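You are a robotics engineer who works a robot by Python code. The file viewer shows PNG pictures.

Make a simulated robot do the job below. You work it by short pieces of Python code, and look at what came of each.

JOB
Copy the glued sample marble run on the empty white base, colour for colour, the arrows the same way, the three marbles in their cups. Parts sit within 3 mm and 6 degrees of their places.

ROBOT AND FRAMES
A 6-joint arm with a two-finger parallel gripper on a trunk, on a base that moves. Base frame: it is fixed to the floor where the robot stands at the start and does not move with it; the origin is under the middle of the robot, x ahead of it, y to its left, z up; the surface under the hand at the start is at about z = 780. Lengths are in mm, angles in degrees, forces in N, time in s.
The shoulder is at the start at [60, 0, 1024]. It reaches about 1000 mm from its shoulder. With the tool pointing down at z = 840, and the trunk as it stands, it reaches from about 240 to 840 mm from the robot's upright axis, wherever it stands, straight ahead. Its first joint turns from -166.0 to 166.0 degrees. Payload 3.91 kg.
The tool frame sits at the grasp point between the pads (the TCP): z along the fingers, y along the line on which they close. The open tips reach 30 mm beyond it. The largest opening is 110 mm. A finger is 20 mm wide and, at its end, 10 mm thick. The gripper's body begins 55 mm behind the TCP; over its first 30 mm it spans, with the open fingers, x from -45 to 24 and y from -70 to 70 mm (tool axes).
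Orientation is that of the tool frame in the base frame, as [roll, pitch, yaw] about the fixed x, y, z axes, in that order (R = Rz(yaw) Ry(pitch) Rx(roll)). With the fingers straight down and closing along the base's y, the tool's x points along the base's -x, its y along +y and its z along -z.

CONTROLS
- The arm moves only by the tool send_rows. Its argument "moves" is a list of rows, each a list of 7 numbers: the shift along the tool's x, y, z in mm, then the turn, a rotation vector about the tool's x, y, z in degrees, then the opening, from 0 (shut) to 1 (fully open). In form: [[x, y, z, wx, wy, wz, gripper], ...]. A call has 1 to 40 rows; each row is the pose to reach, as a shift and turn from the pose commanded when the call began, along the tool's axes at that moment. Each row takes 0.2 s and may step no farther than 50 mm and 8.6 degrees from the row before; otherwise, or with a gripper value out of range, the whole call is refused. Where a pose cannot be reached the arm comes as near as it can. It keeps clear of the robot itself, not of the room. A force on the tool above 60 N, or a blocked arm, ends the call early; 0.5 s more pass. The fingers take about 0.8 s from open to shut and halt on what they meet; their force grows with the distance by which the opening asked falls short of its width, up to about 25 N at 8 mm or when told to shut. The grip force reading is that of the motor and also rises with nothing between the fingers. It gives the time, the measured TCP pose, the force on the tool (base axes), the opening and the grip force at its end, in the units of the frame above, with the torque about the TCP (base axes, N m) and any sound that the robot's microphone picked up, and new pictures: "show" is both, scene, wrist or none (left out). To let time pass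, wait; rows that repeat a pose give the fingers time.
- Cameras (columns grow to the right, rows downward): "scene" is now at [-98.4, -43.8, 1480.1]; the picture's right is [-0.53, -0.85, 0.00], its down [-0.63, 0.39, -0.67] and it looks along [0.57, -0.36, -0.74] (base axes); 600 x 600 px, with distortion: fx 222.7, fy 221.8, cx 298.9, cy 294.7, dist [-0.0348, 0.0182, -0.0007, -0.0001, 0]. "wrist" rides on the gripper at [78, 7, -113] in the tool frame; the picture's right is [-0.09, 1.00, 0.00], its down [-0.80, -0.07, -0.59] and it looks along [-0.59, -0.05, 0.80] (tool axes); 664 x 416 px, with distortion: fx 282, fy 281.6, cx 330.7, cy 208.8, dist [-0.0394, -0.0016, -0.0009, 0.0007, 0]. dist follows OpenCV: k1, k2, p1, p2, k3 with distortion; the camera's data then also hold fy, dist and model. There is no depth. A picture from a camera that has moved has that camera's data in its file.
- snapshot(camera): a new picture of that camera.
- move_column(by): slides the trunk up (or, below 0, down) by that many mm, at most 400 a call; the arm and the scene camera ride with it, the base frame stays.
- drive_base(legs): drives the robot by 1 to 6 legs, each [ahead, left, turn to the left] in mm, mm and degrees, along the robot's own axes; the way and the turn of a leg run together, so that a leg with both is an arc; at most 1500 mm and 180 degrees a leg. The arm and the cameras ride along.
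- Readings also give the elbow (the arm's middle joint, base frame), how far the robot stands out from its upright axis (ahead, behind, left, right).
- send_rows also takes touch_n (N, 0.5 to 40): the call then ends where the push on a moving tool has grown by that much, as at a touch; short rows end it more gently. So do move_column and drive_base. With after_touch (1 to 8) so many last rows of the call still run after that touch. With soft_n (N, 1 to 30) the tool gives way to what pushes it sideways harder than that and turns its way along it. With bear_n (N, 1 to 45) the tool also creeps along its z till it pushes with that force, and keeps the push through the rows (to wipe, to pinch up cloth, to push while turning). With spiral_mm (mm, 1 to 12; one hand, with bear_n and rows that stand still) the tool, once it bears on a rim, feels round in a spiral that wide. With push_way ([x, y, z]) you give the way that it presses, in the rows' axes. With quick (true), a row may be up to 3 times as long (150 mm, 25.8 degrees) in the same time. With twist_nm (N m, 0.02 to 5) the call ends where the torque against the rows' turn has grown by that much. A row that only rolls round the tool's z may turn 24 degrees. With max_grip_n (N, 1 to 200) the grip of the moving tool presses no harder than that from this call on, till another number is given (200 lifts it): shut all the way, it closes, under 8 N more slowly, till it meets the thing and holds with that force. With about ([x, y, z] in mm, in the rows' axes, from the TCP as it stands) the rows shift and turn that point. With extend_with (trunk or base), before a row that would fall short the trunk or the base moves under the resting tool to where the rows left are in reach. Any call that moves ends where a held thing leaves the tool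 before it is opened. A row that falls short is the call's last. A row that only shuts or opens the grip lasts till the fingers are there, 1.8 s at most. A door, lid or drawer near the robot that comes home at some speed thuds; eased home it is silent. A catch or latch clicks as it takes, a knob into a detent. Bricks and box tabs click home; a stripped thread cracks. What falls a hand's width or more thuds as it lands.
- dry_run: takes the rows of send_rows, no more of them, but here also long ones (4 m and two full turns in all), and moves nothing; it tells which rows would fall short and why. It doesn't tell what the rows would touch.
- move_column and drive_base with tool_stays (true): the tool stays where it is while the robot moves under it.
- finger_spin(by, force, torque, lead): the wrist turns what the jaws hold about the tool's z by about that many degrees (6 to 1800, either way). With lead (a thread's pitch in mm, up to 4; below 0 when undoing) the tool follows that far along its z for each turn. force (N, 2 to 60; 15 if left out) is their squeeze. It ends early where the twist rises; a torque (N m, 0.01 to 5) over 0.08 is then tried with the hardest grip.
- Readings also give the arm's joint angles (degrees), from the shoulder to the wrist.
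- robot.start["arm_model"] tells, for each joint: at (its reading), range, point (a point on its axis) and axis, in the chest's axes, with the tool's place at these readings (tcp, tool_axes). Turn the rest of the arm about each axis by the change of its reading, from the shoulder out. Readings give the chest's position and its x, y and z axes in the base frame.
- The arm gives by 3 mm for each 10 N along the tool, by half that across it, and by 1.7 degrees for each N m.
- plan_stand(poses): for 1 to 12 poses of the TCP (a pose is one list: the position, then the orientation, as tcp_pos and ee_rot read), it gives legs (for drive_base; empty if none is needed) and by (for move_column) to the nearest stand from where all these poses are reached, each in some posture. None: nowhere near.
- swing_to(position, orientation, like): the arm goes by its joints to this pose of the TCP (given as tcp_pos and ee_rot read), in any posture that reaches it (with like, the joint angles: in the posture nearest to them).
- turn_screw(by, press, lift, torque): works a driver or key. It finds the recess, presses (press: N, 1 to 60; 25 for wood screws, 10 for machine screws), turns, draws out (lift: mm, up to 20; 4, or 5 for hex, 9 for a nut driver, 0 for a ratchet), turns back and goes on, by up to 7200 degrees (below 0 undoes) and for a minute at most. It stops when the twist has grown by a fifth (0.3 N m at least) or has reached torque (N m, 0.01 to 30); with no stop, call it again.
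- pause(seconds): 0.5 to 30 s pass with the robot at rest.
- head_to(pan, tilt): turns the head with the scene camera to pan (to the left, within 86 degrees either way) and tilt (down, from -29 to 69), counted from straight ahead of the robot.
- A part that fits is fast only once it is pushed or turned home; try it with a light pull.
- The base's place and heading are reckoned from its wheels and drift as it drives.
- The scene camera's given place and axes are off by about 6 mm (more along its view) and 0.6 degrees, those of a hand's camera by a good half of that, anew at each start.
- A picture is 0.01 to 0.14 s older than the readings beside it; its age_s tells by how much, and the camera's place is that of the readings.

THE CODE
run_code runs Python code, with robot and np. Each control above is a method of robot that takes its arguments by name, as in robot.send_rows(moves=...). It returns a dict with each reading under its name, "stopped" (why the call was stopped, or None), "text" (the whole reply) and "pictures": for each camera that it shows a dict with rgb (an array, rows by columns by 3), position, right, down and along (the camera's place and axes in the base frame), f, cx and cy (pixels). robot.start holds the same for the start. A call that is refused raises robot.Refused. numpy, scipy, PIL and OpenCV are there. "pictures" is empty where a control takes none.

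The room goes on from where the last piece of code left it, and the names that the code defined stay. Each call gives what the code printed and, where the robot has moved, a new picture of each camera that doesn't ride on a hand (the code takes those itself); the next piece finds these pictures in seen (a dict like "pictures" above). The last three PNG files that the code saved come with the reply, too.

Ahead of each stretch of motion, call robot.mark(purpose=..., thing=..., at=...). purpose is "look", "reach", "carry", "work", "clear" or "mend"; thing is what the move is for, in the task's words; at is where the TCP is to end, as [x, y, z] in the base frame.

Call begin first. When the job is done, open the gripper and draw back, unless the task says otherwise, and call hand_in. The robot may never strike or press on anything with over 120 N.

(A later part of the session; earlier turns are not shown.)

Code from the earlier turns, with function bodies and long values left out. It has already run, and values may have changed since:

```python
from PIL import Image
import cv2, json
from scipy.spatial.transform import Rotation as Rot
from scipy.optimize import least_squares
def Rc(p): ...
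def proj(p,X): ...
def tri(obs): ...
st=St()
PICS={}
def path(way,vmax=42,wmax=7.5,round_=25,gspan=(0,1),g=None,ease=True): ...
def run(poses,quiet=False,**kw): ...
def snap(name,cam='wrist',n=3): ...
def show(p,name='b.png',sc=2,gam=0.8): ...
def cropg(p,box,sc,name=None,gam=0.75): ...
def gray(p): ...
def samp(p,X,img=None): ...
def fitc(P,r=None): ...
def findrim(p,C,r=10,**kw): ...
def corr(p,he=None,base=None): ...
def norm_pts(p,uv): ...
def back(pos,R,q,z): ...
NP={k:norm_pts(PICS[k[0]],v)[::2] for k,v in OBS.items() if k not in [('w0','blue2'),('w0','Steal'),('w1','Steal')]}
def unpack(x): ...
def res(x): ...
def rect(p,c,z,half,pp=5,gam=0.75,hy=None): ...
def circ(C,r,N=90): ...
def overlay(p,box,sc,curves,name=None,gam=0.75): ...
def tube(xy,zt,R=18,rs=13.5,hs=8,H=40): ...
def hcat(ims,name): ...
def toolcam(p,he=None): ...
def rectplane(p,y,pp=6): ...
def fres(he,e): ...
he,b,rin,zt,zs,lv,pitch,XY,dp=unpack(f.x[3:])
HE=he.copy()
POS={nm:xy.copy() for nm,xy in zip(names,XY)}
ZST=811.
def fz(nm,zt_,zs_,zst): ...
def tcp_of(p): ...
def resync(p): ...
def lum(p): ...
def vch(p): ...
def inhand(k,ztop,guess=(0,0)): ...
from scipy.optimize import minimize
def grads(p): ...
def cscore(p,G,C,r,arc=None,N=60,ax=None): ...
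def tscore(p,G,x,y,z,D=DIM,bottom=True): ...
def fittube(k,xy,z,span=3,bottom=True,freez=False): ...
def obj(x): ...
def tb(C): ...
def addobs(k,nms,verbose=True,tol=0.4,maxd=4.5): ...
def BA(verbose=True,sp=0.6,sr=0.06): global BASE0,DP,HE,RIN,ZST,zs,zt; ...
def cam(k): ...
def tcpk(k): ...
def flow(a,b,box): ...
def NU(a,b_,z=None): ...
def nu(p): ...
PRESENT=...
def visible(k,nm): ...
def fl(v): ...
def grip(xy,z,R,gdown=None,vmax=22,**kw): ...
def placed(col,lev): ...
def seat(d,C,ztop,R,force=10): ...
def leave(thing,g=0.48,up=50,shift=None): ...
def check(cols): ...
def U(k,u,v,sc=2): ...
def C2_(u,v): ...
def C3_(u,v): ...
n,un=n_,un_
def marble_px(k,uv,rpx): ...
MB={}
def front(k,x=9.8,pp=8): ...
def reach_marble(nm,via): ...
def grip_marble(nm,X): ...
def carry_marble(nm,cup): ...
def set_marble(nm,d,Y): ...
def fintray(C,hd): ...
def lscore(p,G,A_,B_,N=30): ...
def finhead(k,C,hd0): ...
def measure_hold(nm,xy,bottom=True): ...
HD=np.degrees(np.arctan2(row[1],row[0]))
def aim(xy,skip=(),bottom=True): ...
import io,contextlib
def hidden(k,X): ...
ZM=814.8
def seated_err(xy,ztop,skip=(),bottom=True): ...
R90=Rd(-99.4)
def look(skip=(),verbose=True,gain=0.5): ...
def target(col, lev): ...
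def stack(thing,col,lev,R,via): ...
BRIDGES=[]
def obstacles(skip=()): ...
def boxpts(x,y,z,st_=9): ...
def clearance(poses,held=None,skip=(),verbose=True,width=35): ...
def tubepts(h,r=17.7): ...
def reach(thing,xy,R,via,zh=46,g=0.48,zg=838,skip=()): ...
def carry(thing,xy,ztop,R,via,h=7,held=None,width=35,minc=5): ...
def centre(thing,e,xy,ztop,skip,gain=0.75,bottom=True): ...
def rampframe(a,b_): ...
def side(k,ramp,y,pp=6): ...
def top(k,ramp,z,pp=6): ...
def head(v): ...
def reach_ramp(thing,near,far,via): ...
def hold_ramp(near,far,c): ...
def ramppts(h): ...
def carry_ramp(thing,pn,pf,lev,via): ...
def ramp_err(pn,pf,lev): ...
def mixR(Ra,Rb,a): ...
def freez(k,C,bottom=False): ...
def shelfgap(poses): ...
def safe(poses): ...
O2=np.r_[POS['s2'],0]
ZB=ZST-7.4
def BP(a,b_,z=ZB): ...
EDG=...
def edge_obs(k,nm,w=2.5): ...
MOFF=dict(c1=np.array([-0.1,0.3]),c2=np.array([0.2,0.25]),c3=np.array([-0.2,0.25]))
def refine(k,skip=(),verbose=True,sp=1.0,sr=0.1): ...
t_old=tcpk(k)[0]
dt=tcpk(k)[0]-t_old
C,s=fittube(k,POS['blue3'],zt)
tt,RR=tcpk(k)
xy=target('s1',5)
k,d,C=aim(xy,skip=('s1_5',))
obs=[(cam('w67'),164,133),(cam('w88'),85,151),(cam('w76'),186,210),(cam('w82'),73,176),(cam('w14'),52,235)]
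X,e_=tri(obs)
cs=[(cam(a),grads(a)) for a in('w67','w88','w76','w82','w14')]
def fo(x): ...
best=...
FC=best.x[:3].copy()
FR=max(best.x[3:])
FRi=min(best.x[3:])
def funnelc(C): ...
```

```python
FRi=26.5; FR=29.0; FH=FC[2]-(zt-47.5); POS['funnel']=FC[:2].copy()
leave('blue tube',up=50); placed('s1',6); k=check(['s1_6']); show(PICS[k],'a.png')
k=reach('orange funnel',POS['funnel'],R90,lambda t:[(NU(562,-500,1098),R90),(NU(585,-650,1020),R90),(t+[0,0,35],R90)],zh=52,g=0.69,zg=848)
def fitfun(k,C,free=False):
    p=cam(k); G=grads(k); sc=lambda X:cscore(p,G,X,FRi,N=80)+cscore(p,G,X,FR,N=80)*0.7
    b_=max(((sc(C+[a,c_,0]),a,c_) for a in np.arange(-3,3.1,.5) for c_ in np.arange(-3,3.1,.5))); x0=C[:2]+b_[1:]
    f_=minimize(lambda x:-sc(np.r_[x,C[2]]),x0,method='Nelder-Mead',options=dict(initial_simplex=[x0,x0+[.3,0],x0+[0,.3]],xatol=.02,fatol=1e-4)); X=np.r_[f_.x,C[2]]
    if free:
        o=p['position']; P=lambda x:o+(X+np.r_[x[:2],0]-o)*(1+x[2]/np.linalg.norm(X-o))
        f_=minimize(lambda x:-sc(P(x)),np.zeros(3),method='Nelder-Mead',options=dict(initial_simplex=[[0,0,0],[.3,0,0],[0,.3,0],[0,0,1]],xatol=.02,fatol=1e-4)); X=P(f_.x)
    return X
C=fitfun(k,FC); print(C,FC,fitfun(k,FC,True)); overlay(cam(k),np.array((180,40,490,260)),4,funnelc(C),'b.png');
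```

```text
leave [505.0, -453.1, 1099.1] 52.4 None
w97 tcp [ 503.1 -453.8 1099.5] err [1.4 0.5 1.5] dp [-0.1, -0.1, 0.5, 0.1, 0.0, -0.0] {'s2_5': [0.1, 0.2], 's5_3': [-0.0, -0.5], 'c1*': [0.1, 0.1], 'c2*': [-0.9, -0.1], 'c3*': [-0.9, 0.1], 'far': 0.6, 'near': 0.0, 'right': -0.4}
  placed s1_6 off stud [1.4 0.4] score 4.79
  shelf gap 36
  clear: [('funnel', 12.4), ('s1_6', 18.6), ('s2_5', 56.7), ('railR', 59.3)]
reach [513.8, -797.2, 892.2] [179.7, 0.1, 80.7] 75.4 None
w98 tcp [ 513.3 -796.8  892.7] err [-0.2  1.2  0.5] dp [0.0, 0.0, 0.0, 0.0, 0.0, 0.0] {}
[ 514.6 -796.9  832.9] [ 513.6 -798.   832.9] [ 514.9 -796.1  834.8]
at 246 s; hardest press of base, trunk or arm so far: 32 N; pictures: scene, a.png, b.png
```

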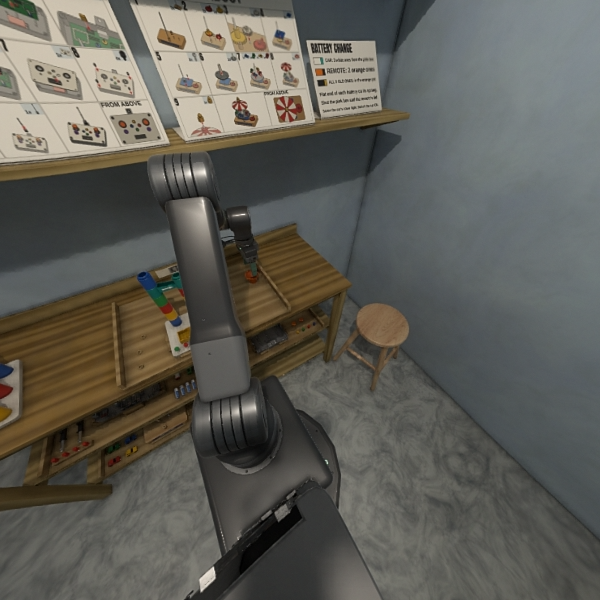

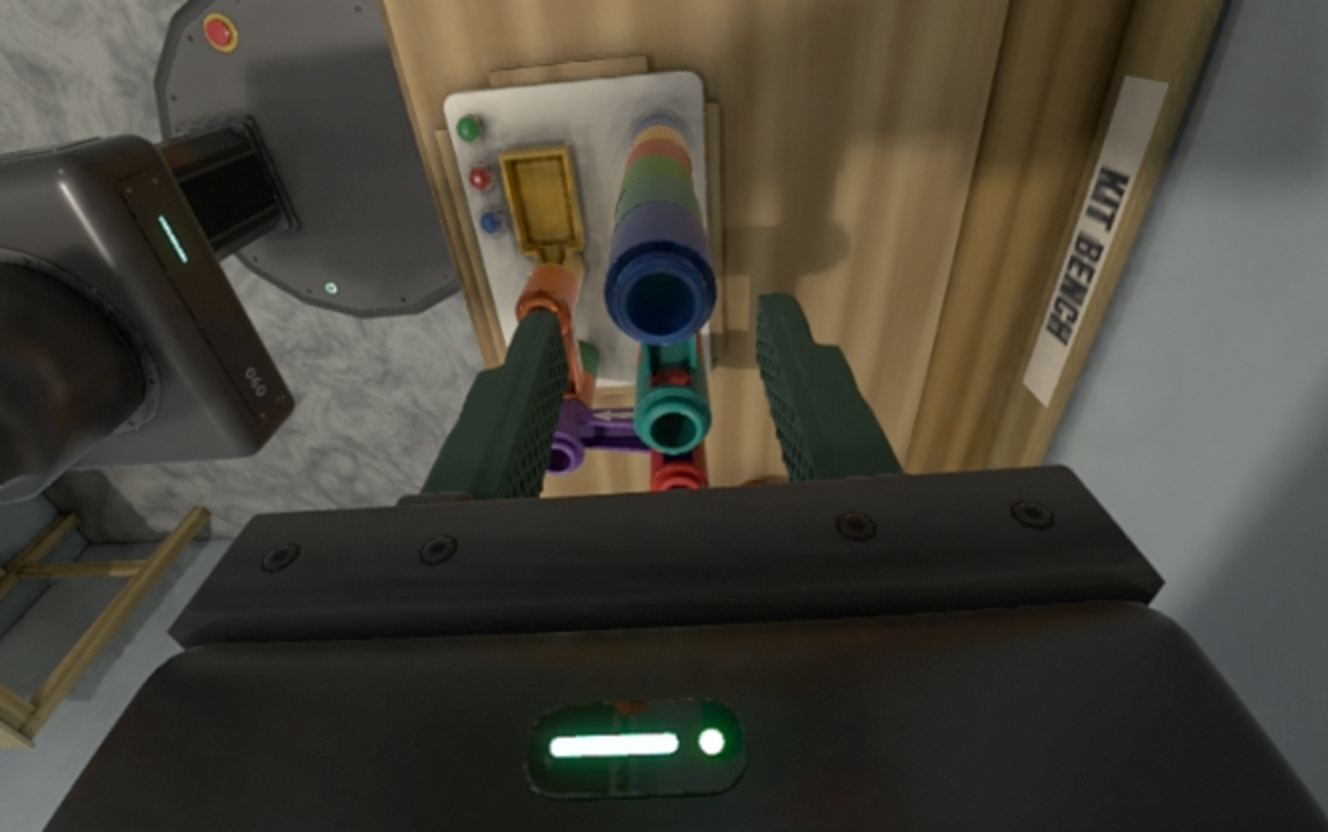

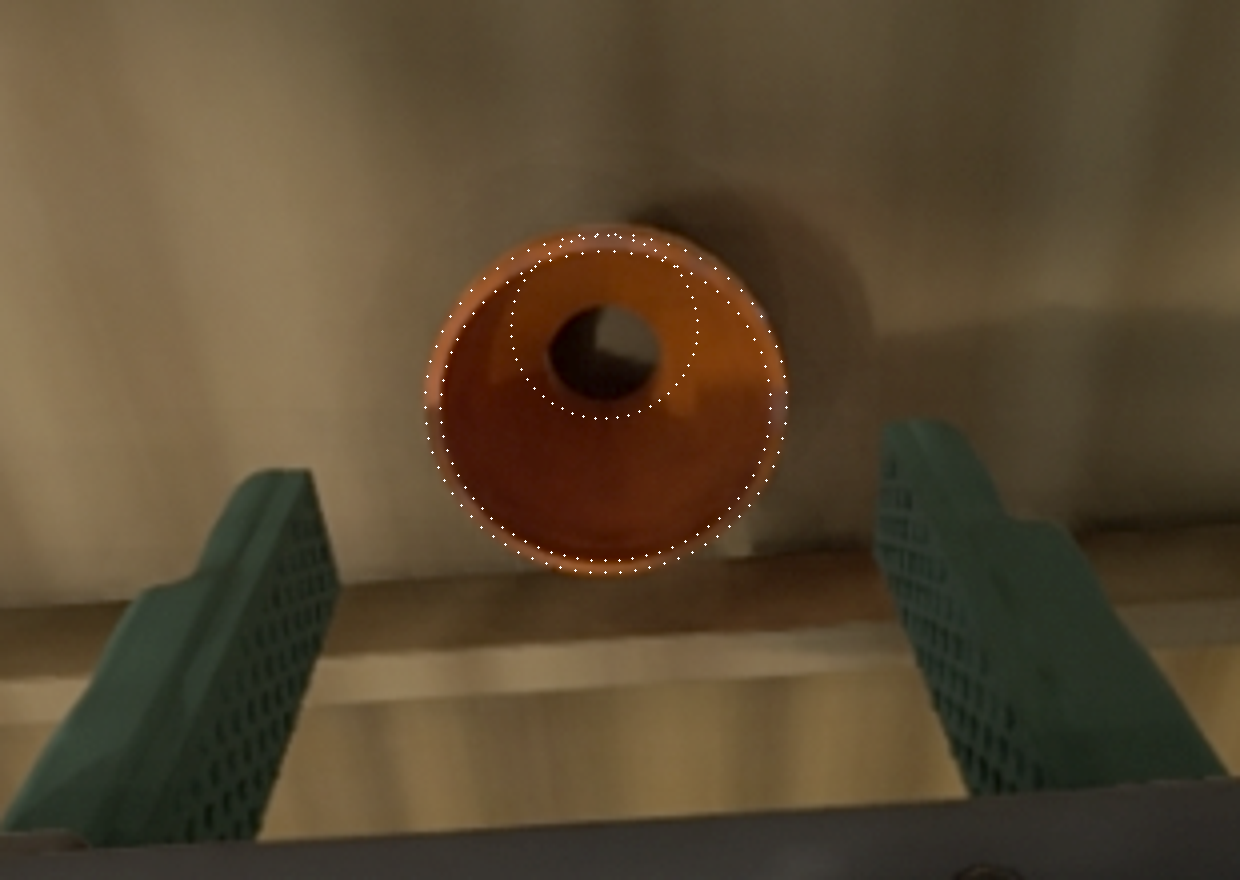

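```python
grip(0.5*(C+FC),846,R90,gdown=0.66)
FUNNEL_IN_TRAY=False
kg=look(); tt,RR=tcpk(kg); Cg=fitfun(kg,np.r_[tt[:2],FC[2]]); Cf=fitfun(kg,Cg,True); h1=RR.inv().apply(Cg-tt); h2=RR.inv().apply(Cf-tt); print(h1,h2,st.r['finger_force'])
rimh=0.5*(h1+h2); st.hold=rimh+[0,0,FH-47.5]   # as if a tube's top, so that the bottom is 47.5 below
xy=target('s1',6)
held=np.r_[tubepts(st.hold),tubepts(rimh-[0,0,42],29)]
assert 55<st.r['opening']<61
carry('orange funnel',xy,ZST+240,R90,lambda t:[(st.p+[0,0,70],R90),(NU(575,-660,1030),R90),(NU(560,-490,1130),R90),(t+[0,0,18],R90)],held=held,width=58)
k=look(skip=('s1_6',)); tt,RR=tcpk(k); Ch=fitfun(k,tt+RR.apply(rimh)); print('rim',Ch,RR.inv().apply(Ch-tt),RR.inv().apply(fitfun(k,Ch,True)-tt),xy,RR.as_euler('xyz',degrees=True))
hcat([cropg(PICS[kg],(240,80,420,250),4,gam=.6),cropg(PICS[k],(240,80,420,250),4,gam=.6)],'a.png'); show(PICS[k])
```

```text
grip [515.4, -798.2, 847.7] open 56.2 F [-0.1, 0.2, -0.1] None
w99 tcp [ 515.9 -797.9  847.4] err [ 1.8 -0.5  1.4] dp [0.0, 0.0, 0.0, 0.0, 0.0, 0.0] {}
[-0.4 -0.4 14.5] [ 0.9  0.2 12.4] 25.1
  shelf gap 35
  clear: [('s1_6', 7.0), ('railR', 27.0), ('s3_4', 53.8), ('s1s2', 59.0)]
carry [504.9, -452.0, 1110.5] open 56.2 None
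w100 tcp [ 503.5 -453.2 1110.9] err [ 0.8  0.9 -1.3] dp [0.1, 0.2, 1.4, -0.0, 0.0, -0.0] {'s5_3': [-0.0, -0.4], 'c1*': [0.2, 0.4], 'c2*': [-0.6, 0.2], 'c3*': [-0.5, 0.3], 'far': 0.3, 'near': 0.3}
rim [ 503.4 -453.2 1097.4] [ 0.1 -0.1 13.5] [ 0.7  0.1 12.7] [ 502.6 -453.8] [-179.9    0.1   80.6]
at 252 s; hardest press of base, trunk or arm so far: 32 N; pictures: scene, a.png, b.png
```

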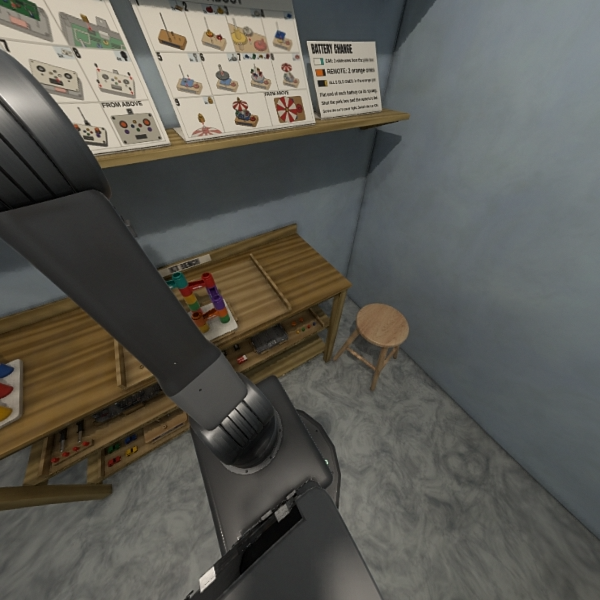

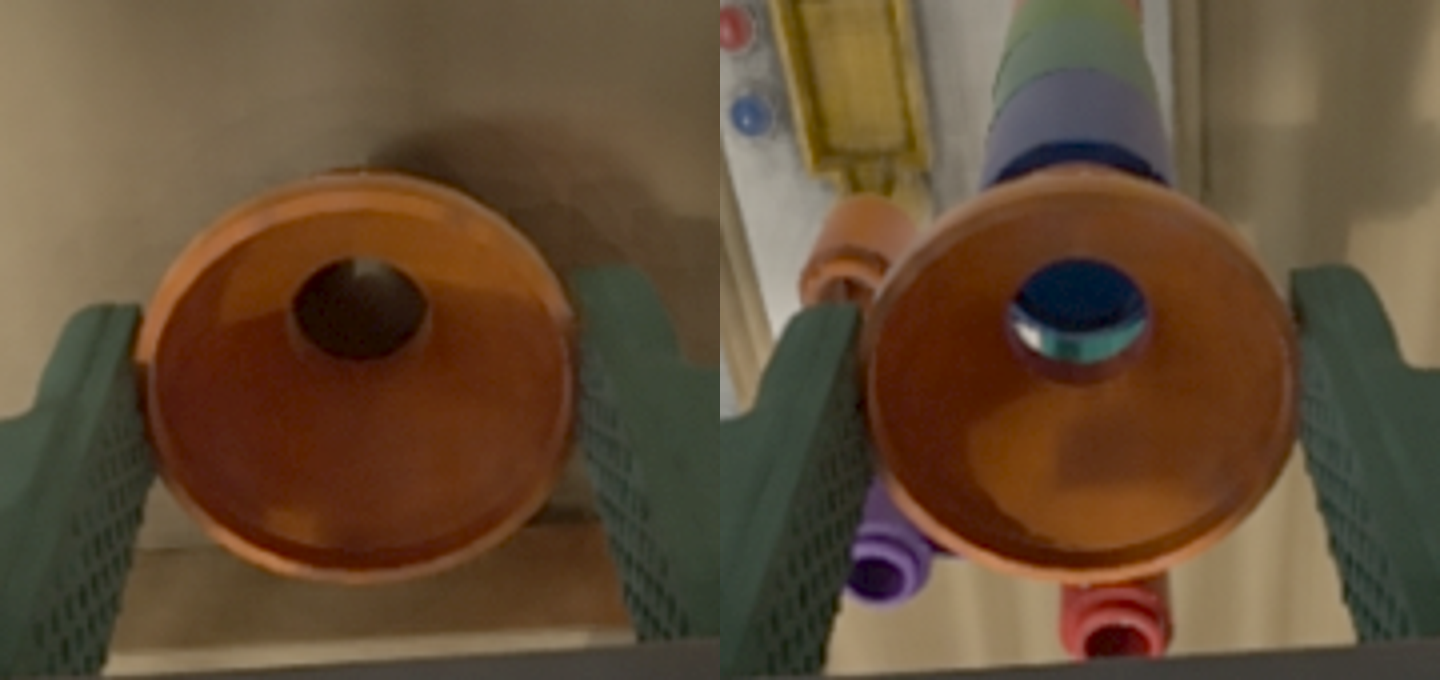

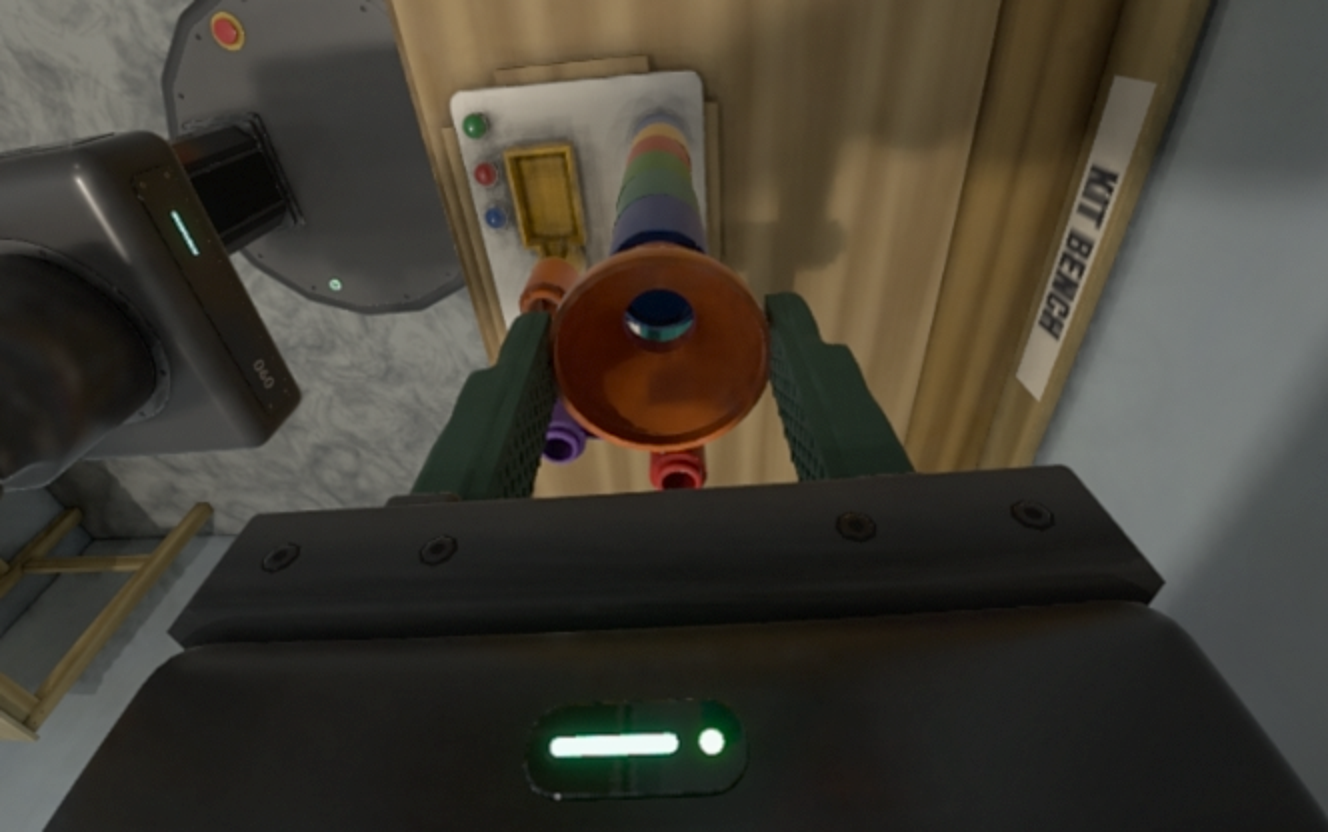

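```python
C3=Ch+(st.p-tt); d=np.r_[xy-C3[:2],0]+[-0.6,0,0]; print(d)
gap=seat(d,C3+[0,0,47.5-FH],ZST+240,R90,force=8)
k=look(skip=('s1_6',),gain=0.0); tt,RR=tcpk(k); Ch=fitfun(k,tt+RR.apply(rimh)); print('rim',Ch,'off',Ch[:2]-POS['s1'],'exp z %.1f'%(ZST-7.4+240+FH),RR.inv().apply(Ch-tt))
hcat([cropg(PICS[kg],(240,80,420,250),4,gam=.6),cropg(PICS[k],(240,80,420,250),4,gam=.6)],'a.png')
```

```text
[-1.  -0.2  0. ]
seat [503.0, -453.7, 1098.0] expected z 1097.7 gap 0.3 F [-0.4, 0.5, 2.2] M [0.02, -0.02, -0.01] stopped in row 6: the force on the tool  []
w101 tcp [ 501.9 -454.7 1098.2] err [-0.3 -0.8  0.3] dp [-0.0, 0.9, 1.0, -0.1, 0.0, -0.0] {'c1*': [0.1, 0.3], 'c2*': [-0.6, 0.2], 'c3*': [-0.5, 0.0], 'far': 0.3, 'near': 0.1}
rim [ 501.7 -454.6 1084.7] off [-0.3 -0.6] exp z 1084.4 [ 0.1 -0.1 13.5]
at 254 s; hardest press of base, trunk or arm so far: 32 N; pictures: scene, a.png
```

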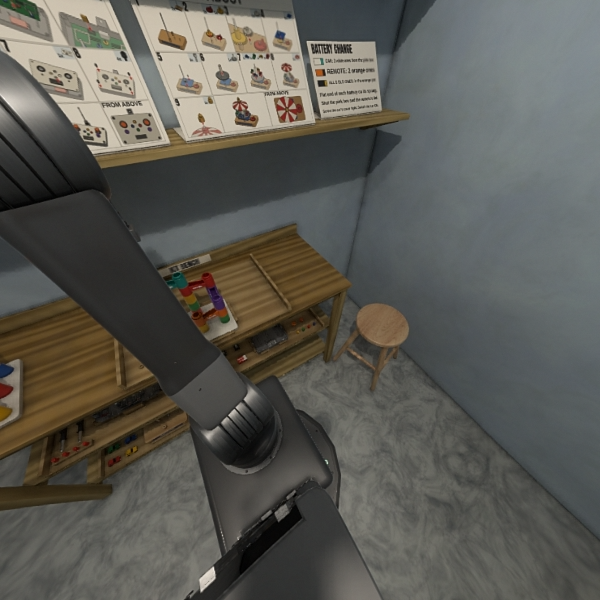

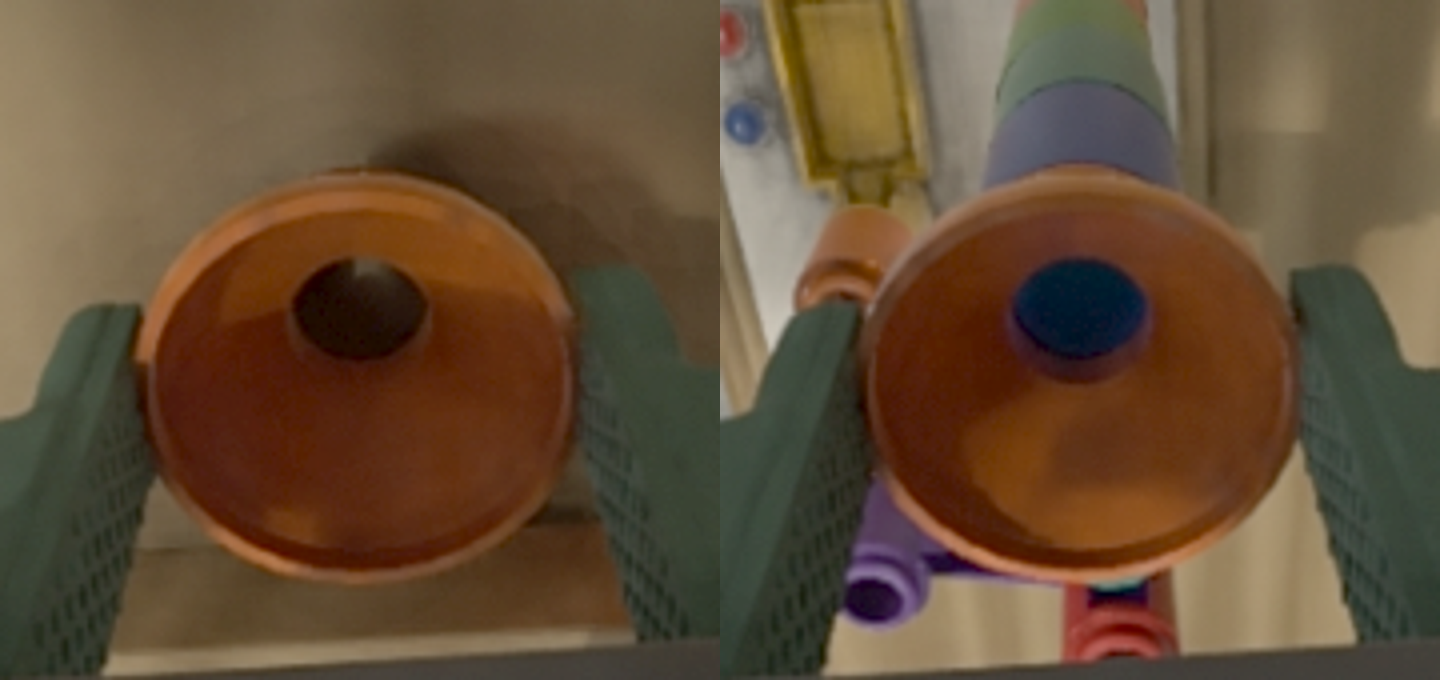

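```python
leave('orange funnel',g=0.72,up=42); k=look(skip=('s1_6',)); Cf=fitfun(k,np.r_[POS['s1'],ZST-7.4+240+FH]); print('funnel off',Cf[:2]-POS['s1'],'free',fitfun(k,Cf,True))
tgt=NU(385,-415,1150); robot.mark(purpose='clear',thing='marble run',at=fl(tgt))
r=run(safe(path([(tgt,R90)],g=1.0,gspan=(0.3,1),vmax=35))); kf=look(skip=('s1_6',)); show(PICS[kf])
```

```text
leave [499.7, -453.0, 1139.2] 79.3 None
w102 tcp [ 500.  -453.5 1138.5] err [-2.1  0.4 -1.6] dp [0.3, 0.3, 0.6, -0.0, 0.0, -0.0] {'s3_4': [0.1, -0.1], 's4_2': [0.2, -0.3], 's5_3': [0.2, -0.1], 's2_5*': [-0.3, 0.1], 'c1*': [0.3, 0.5], 'c2*': [-0.4, 0.3], 'c3*': [-0.4, 0.2], 'far': 0.1, 'near': 0.0}
funnel off [0.6 0.8] free [ 502.6 -453.1 1084.7]
  shelf gap 48
t 257.7 tcp [313.6, -472.8, 1153.0] rot [-180.0, 0.1, 80.7] F [-0.5, 0.4, 0.5] M [0.04, -0.03, 0.0] open 107.8 gf 0.1 stop None
    joint angles: [-19.8, -1.0, 0.0, 98.3, -0.1, 82.7, 109.8] | joints allow a turn about the tool's z of: [60.0, -280.0] | hardest press of base, trunk or arm so far: 32 N | stops so far: 1
w103 tcp [ 312.  -473.1 1153.7] err [-0.3 -0.7  3.7] dp [0.3, 0.6, -0.1, -0.0, 0.0, 0.0] {'s2_5': [-0.1, 0.2], 's5_3': [-0.1, -0.3], 's4_2*': [-0.1, -0.6], 'c2*': [0.2, 0.2], 'c3*': [-0.1, 0.2], 'far': 0.1, 'right': 0.3}
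at 258 s; hardest press of base, trunk or arm so far: 32 N; pictures: scene, b.png
```

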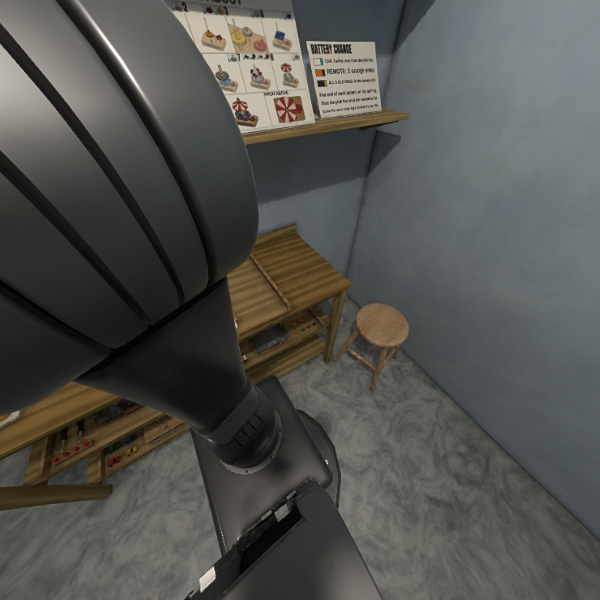

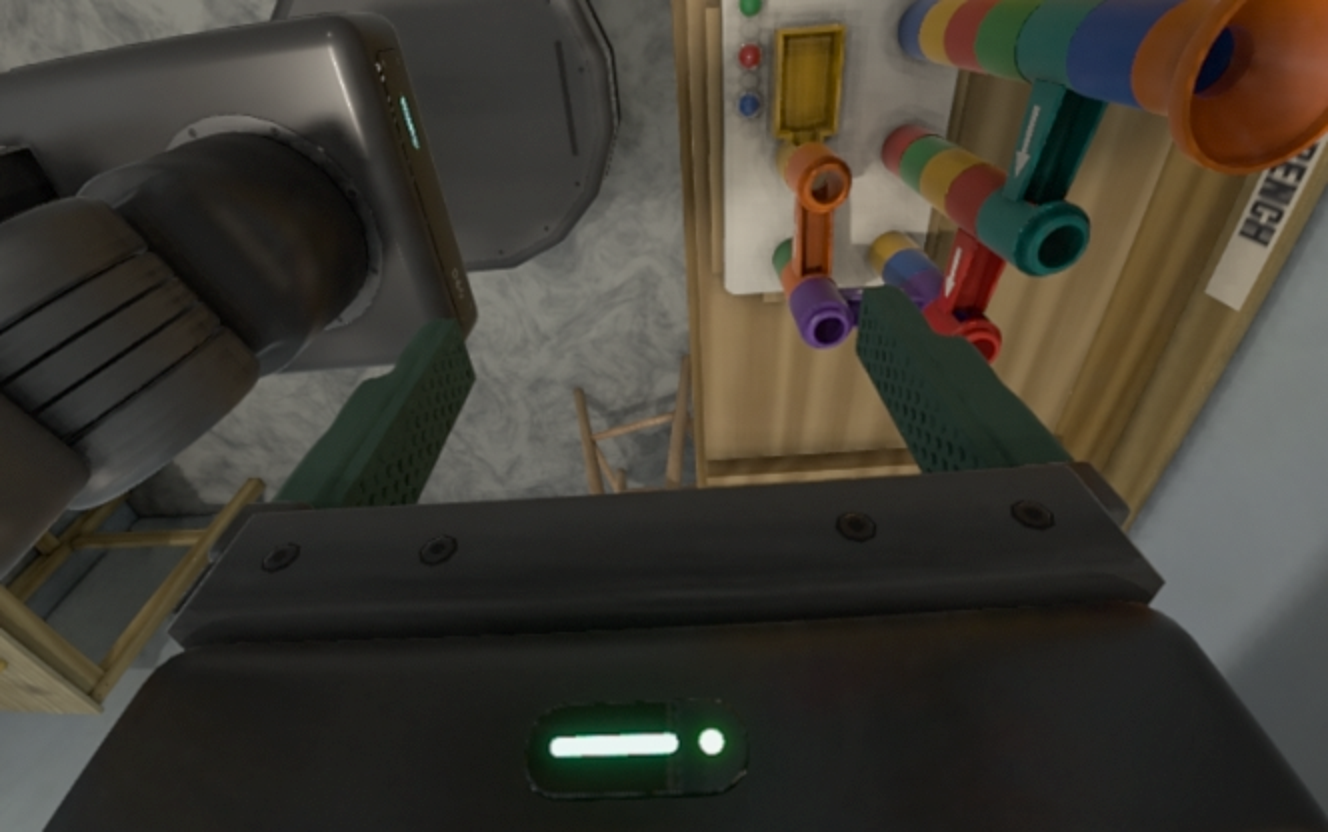

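```python
kf2='wfin'; snap(kf2,n=5); PICS[kf2]['open']=st.r['opening']; refine(kf2,skip=('s1_6',))
p=cam(kf2); G=grads(kf2); curves=[]
def arc(C,r,span=75):
    d=p['position'][:2]-C[:2]; t=np.arctan2(d[1],d[0])+np.radians(np.linspace(-span,span,14)); return np.c_[C[0]+r*np.cos(t),C[1]+r*np.sin(t),np.full(14,C[2])]
for col,L in dict(s1=7,s2=5,s3=4,s5=3,s4=2).items():
    for l in range(L): curves.append(arc(np.r_[POS[col],ZB+40*l],17.7))
    if col!='s1':
        curves.append(circ(np.r_[POS[col],ZST+40*L],10.3,20))
curves.append(circ(np.r_[POS['s1'],ZB+240+FH],FRi,50)); curves+=fintray(np.r_[POS['s4'],ZST+40],HD)
overlay(p,np.array((350,0,664,200)),4.6,curves,'a.png')
print('finish heading',finhead(kf2,np.r_[POS['s4'],ZST+40],HD),'row',HD)
for nm in('s2_5','s5_3','s4_2'):
    C,s=fittube(kf2,POS[nm],fz(nm,zt,zs,ZST),bottom=False); print(nm,C[:2]-POS[nm[:2]])
for nm in('s3_4','s2_5','s5_3','s4_2'):
    C,s=fittube('w102',POS[nm],fz(nm,zt,zs,ZST),bottom=False); print('w102',nm,C[:2]-POS[nm[:2]])
print('funnel',fitfun(kf2,np.r_[POS['s1'],ZB+240+FH])[:2]-POS['s1'])
# heights of the top ends, by triangulation between the last two views
for nm in('s2_5','s5_3','s4_2'):
    o=[(cam(a),*proj(cam(a),fittube(a,POS[nm],fz(nm,zt,zs,ZST),bottom=False)[0])[0]) for a in('w102',kf2)]; print(nm,tri(o)[0]-np.r_[POS[nm[:2]],fz(nm,zt,zs,ZST)])
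hcat([cropg(PICS['w1'],(345,0,495,250),3.5),cropg(PICS['w2'],(330,0,530,245),3.5)],'b.png')
```

```text
wfin dp [0.34, 0.64, -0.14, -0.03, 0.02, 0.02] tcp [ 312.  -473.  1153.7] read [ 313.6 -472.8 1153. ] {'s2_5': [-0.1, 0.2], 's5_3': [-0.1, -0.2], 's4_2*': [-0.0, -0.6], 'c2*': [0.2, 0.2], 'c3*': [-0.1, 0.2], 'far': 0.2, 'right': 0.2}
finish heading 77.52698334607861 row 80.2269833460788
s2_5 [0.7 0.1]
s5_3 [-0.7 -0.4]
s4_2 [0.4 0.1]
w102 s3_4 [-0.1  0.4]
w102 s2_5 [0.5 0.2]
w102 s5_3 [-0.4 -0.2]
w102 s4_2 [0.4 0.2]
funnel [ 0.3 -0.1]
s2_5 [0.5 0.3 0.3]
s5_3 [-0.7 -0.7 -0.6]
s4_2 [ 0.4  0.1 -0.1]
at 258 s; hardest press of base, trunk or arm so far: 32 N; pictures: a.png, b.png
```

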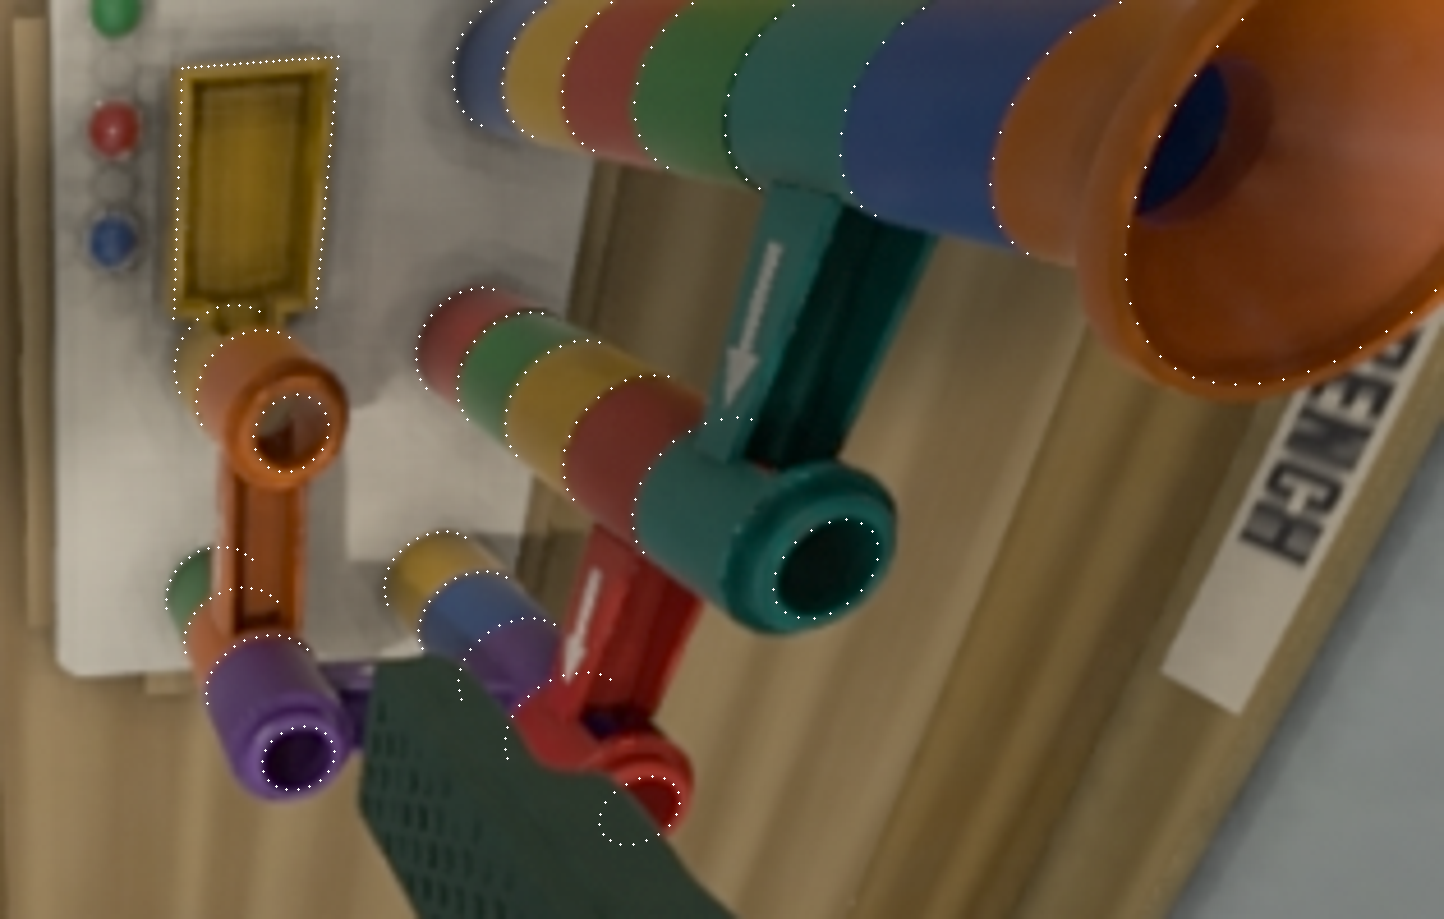

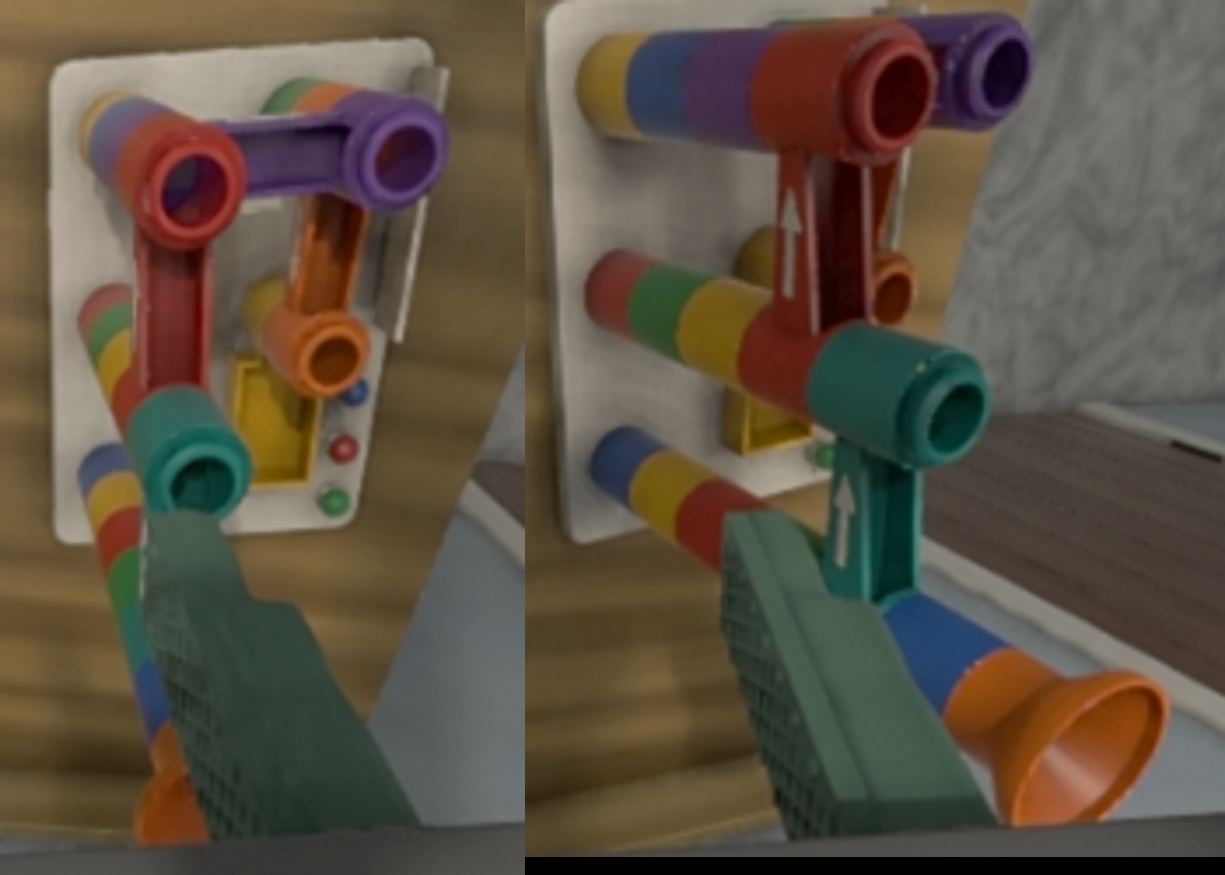

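```python
for a in('w85','w91','w92','w95','w96','w101','w102'): print(a,round(finhead(a,np.r_[POS['s4'],ZST+40],HD),1))
ims=[]
for a in('w91','w102','wfin'):
    im=rect(cam(a),POS['s4']+52*un[:2],ZB+20.5,40,pp=6,hy=45)
    for L in fintray(np.r_[POS['s4'],ZST+40],HD):
        for X in L:
            q=X[:2]-(POS['s4']+52*un[:2]); cv2.circle(im,(int((45-q@un[:2])*6),int((40-q@n[:2])*6)),1,(255,255,255),-1)
    ims.append(Image.fromarray(im))
hcat(ims,'a.png')
```

```text
w85 75.2
w91 77.3
w92 77.5
w95 76.4
w96 77.4
w101 77.3
w102 75.8
at 258 s; hardest press of base, trunk or arm so far: 32 N; pictures: a.png
```

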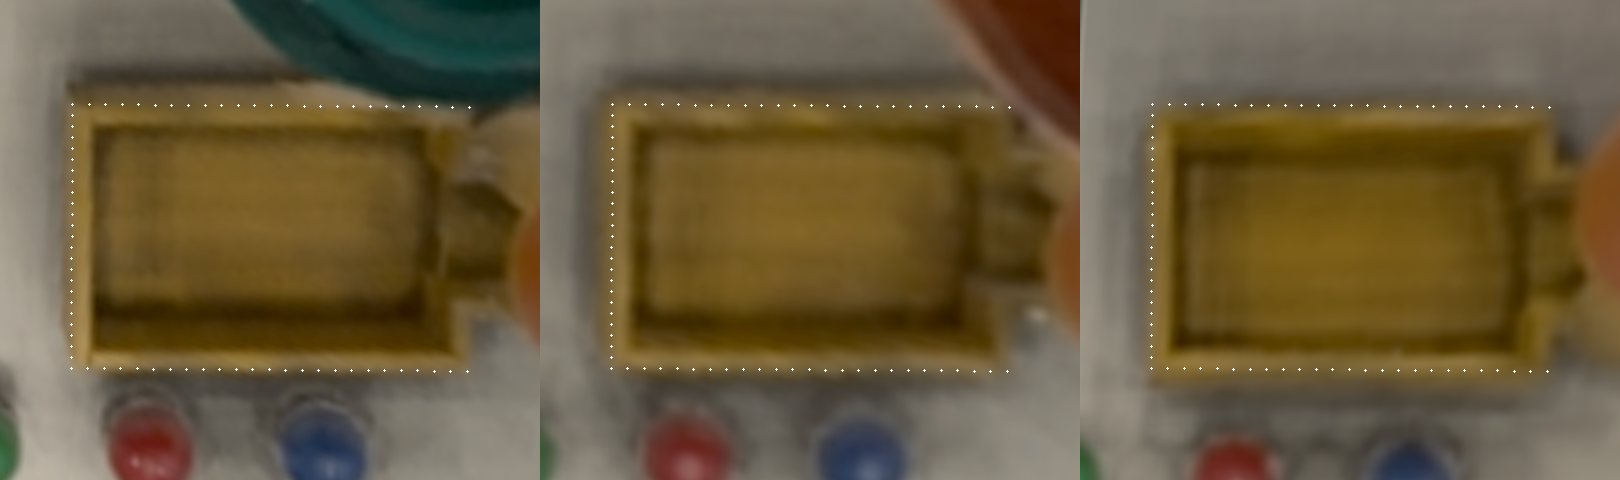

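Request:
hand_in()

```text
Handed in.
```

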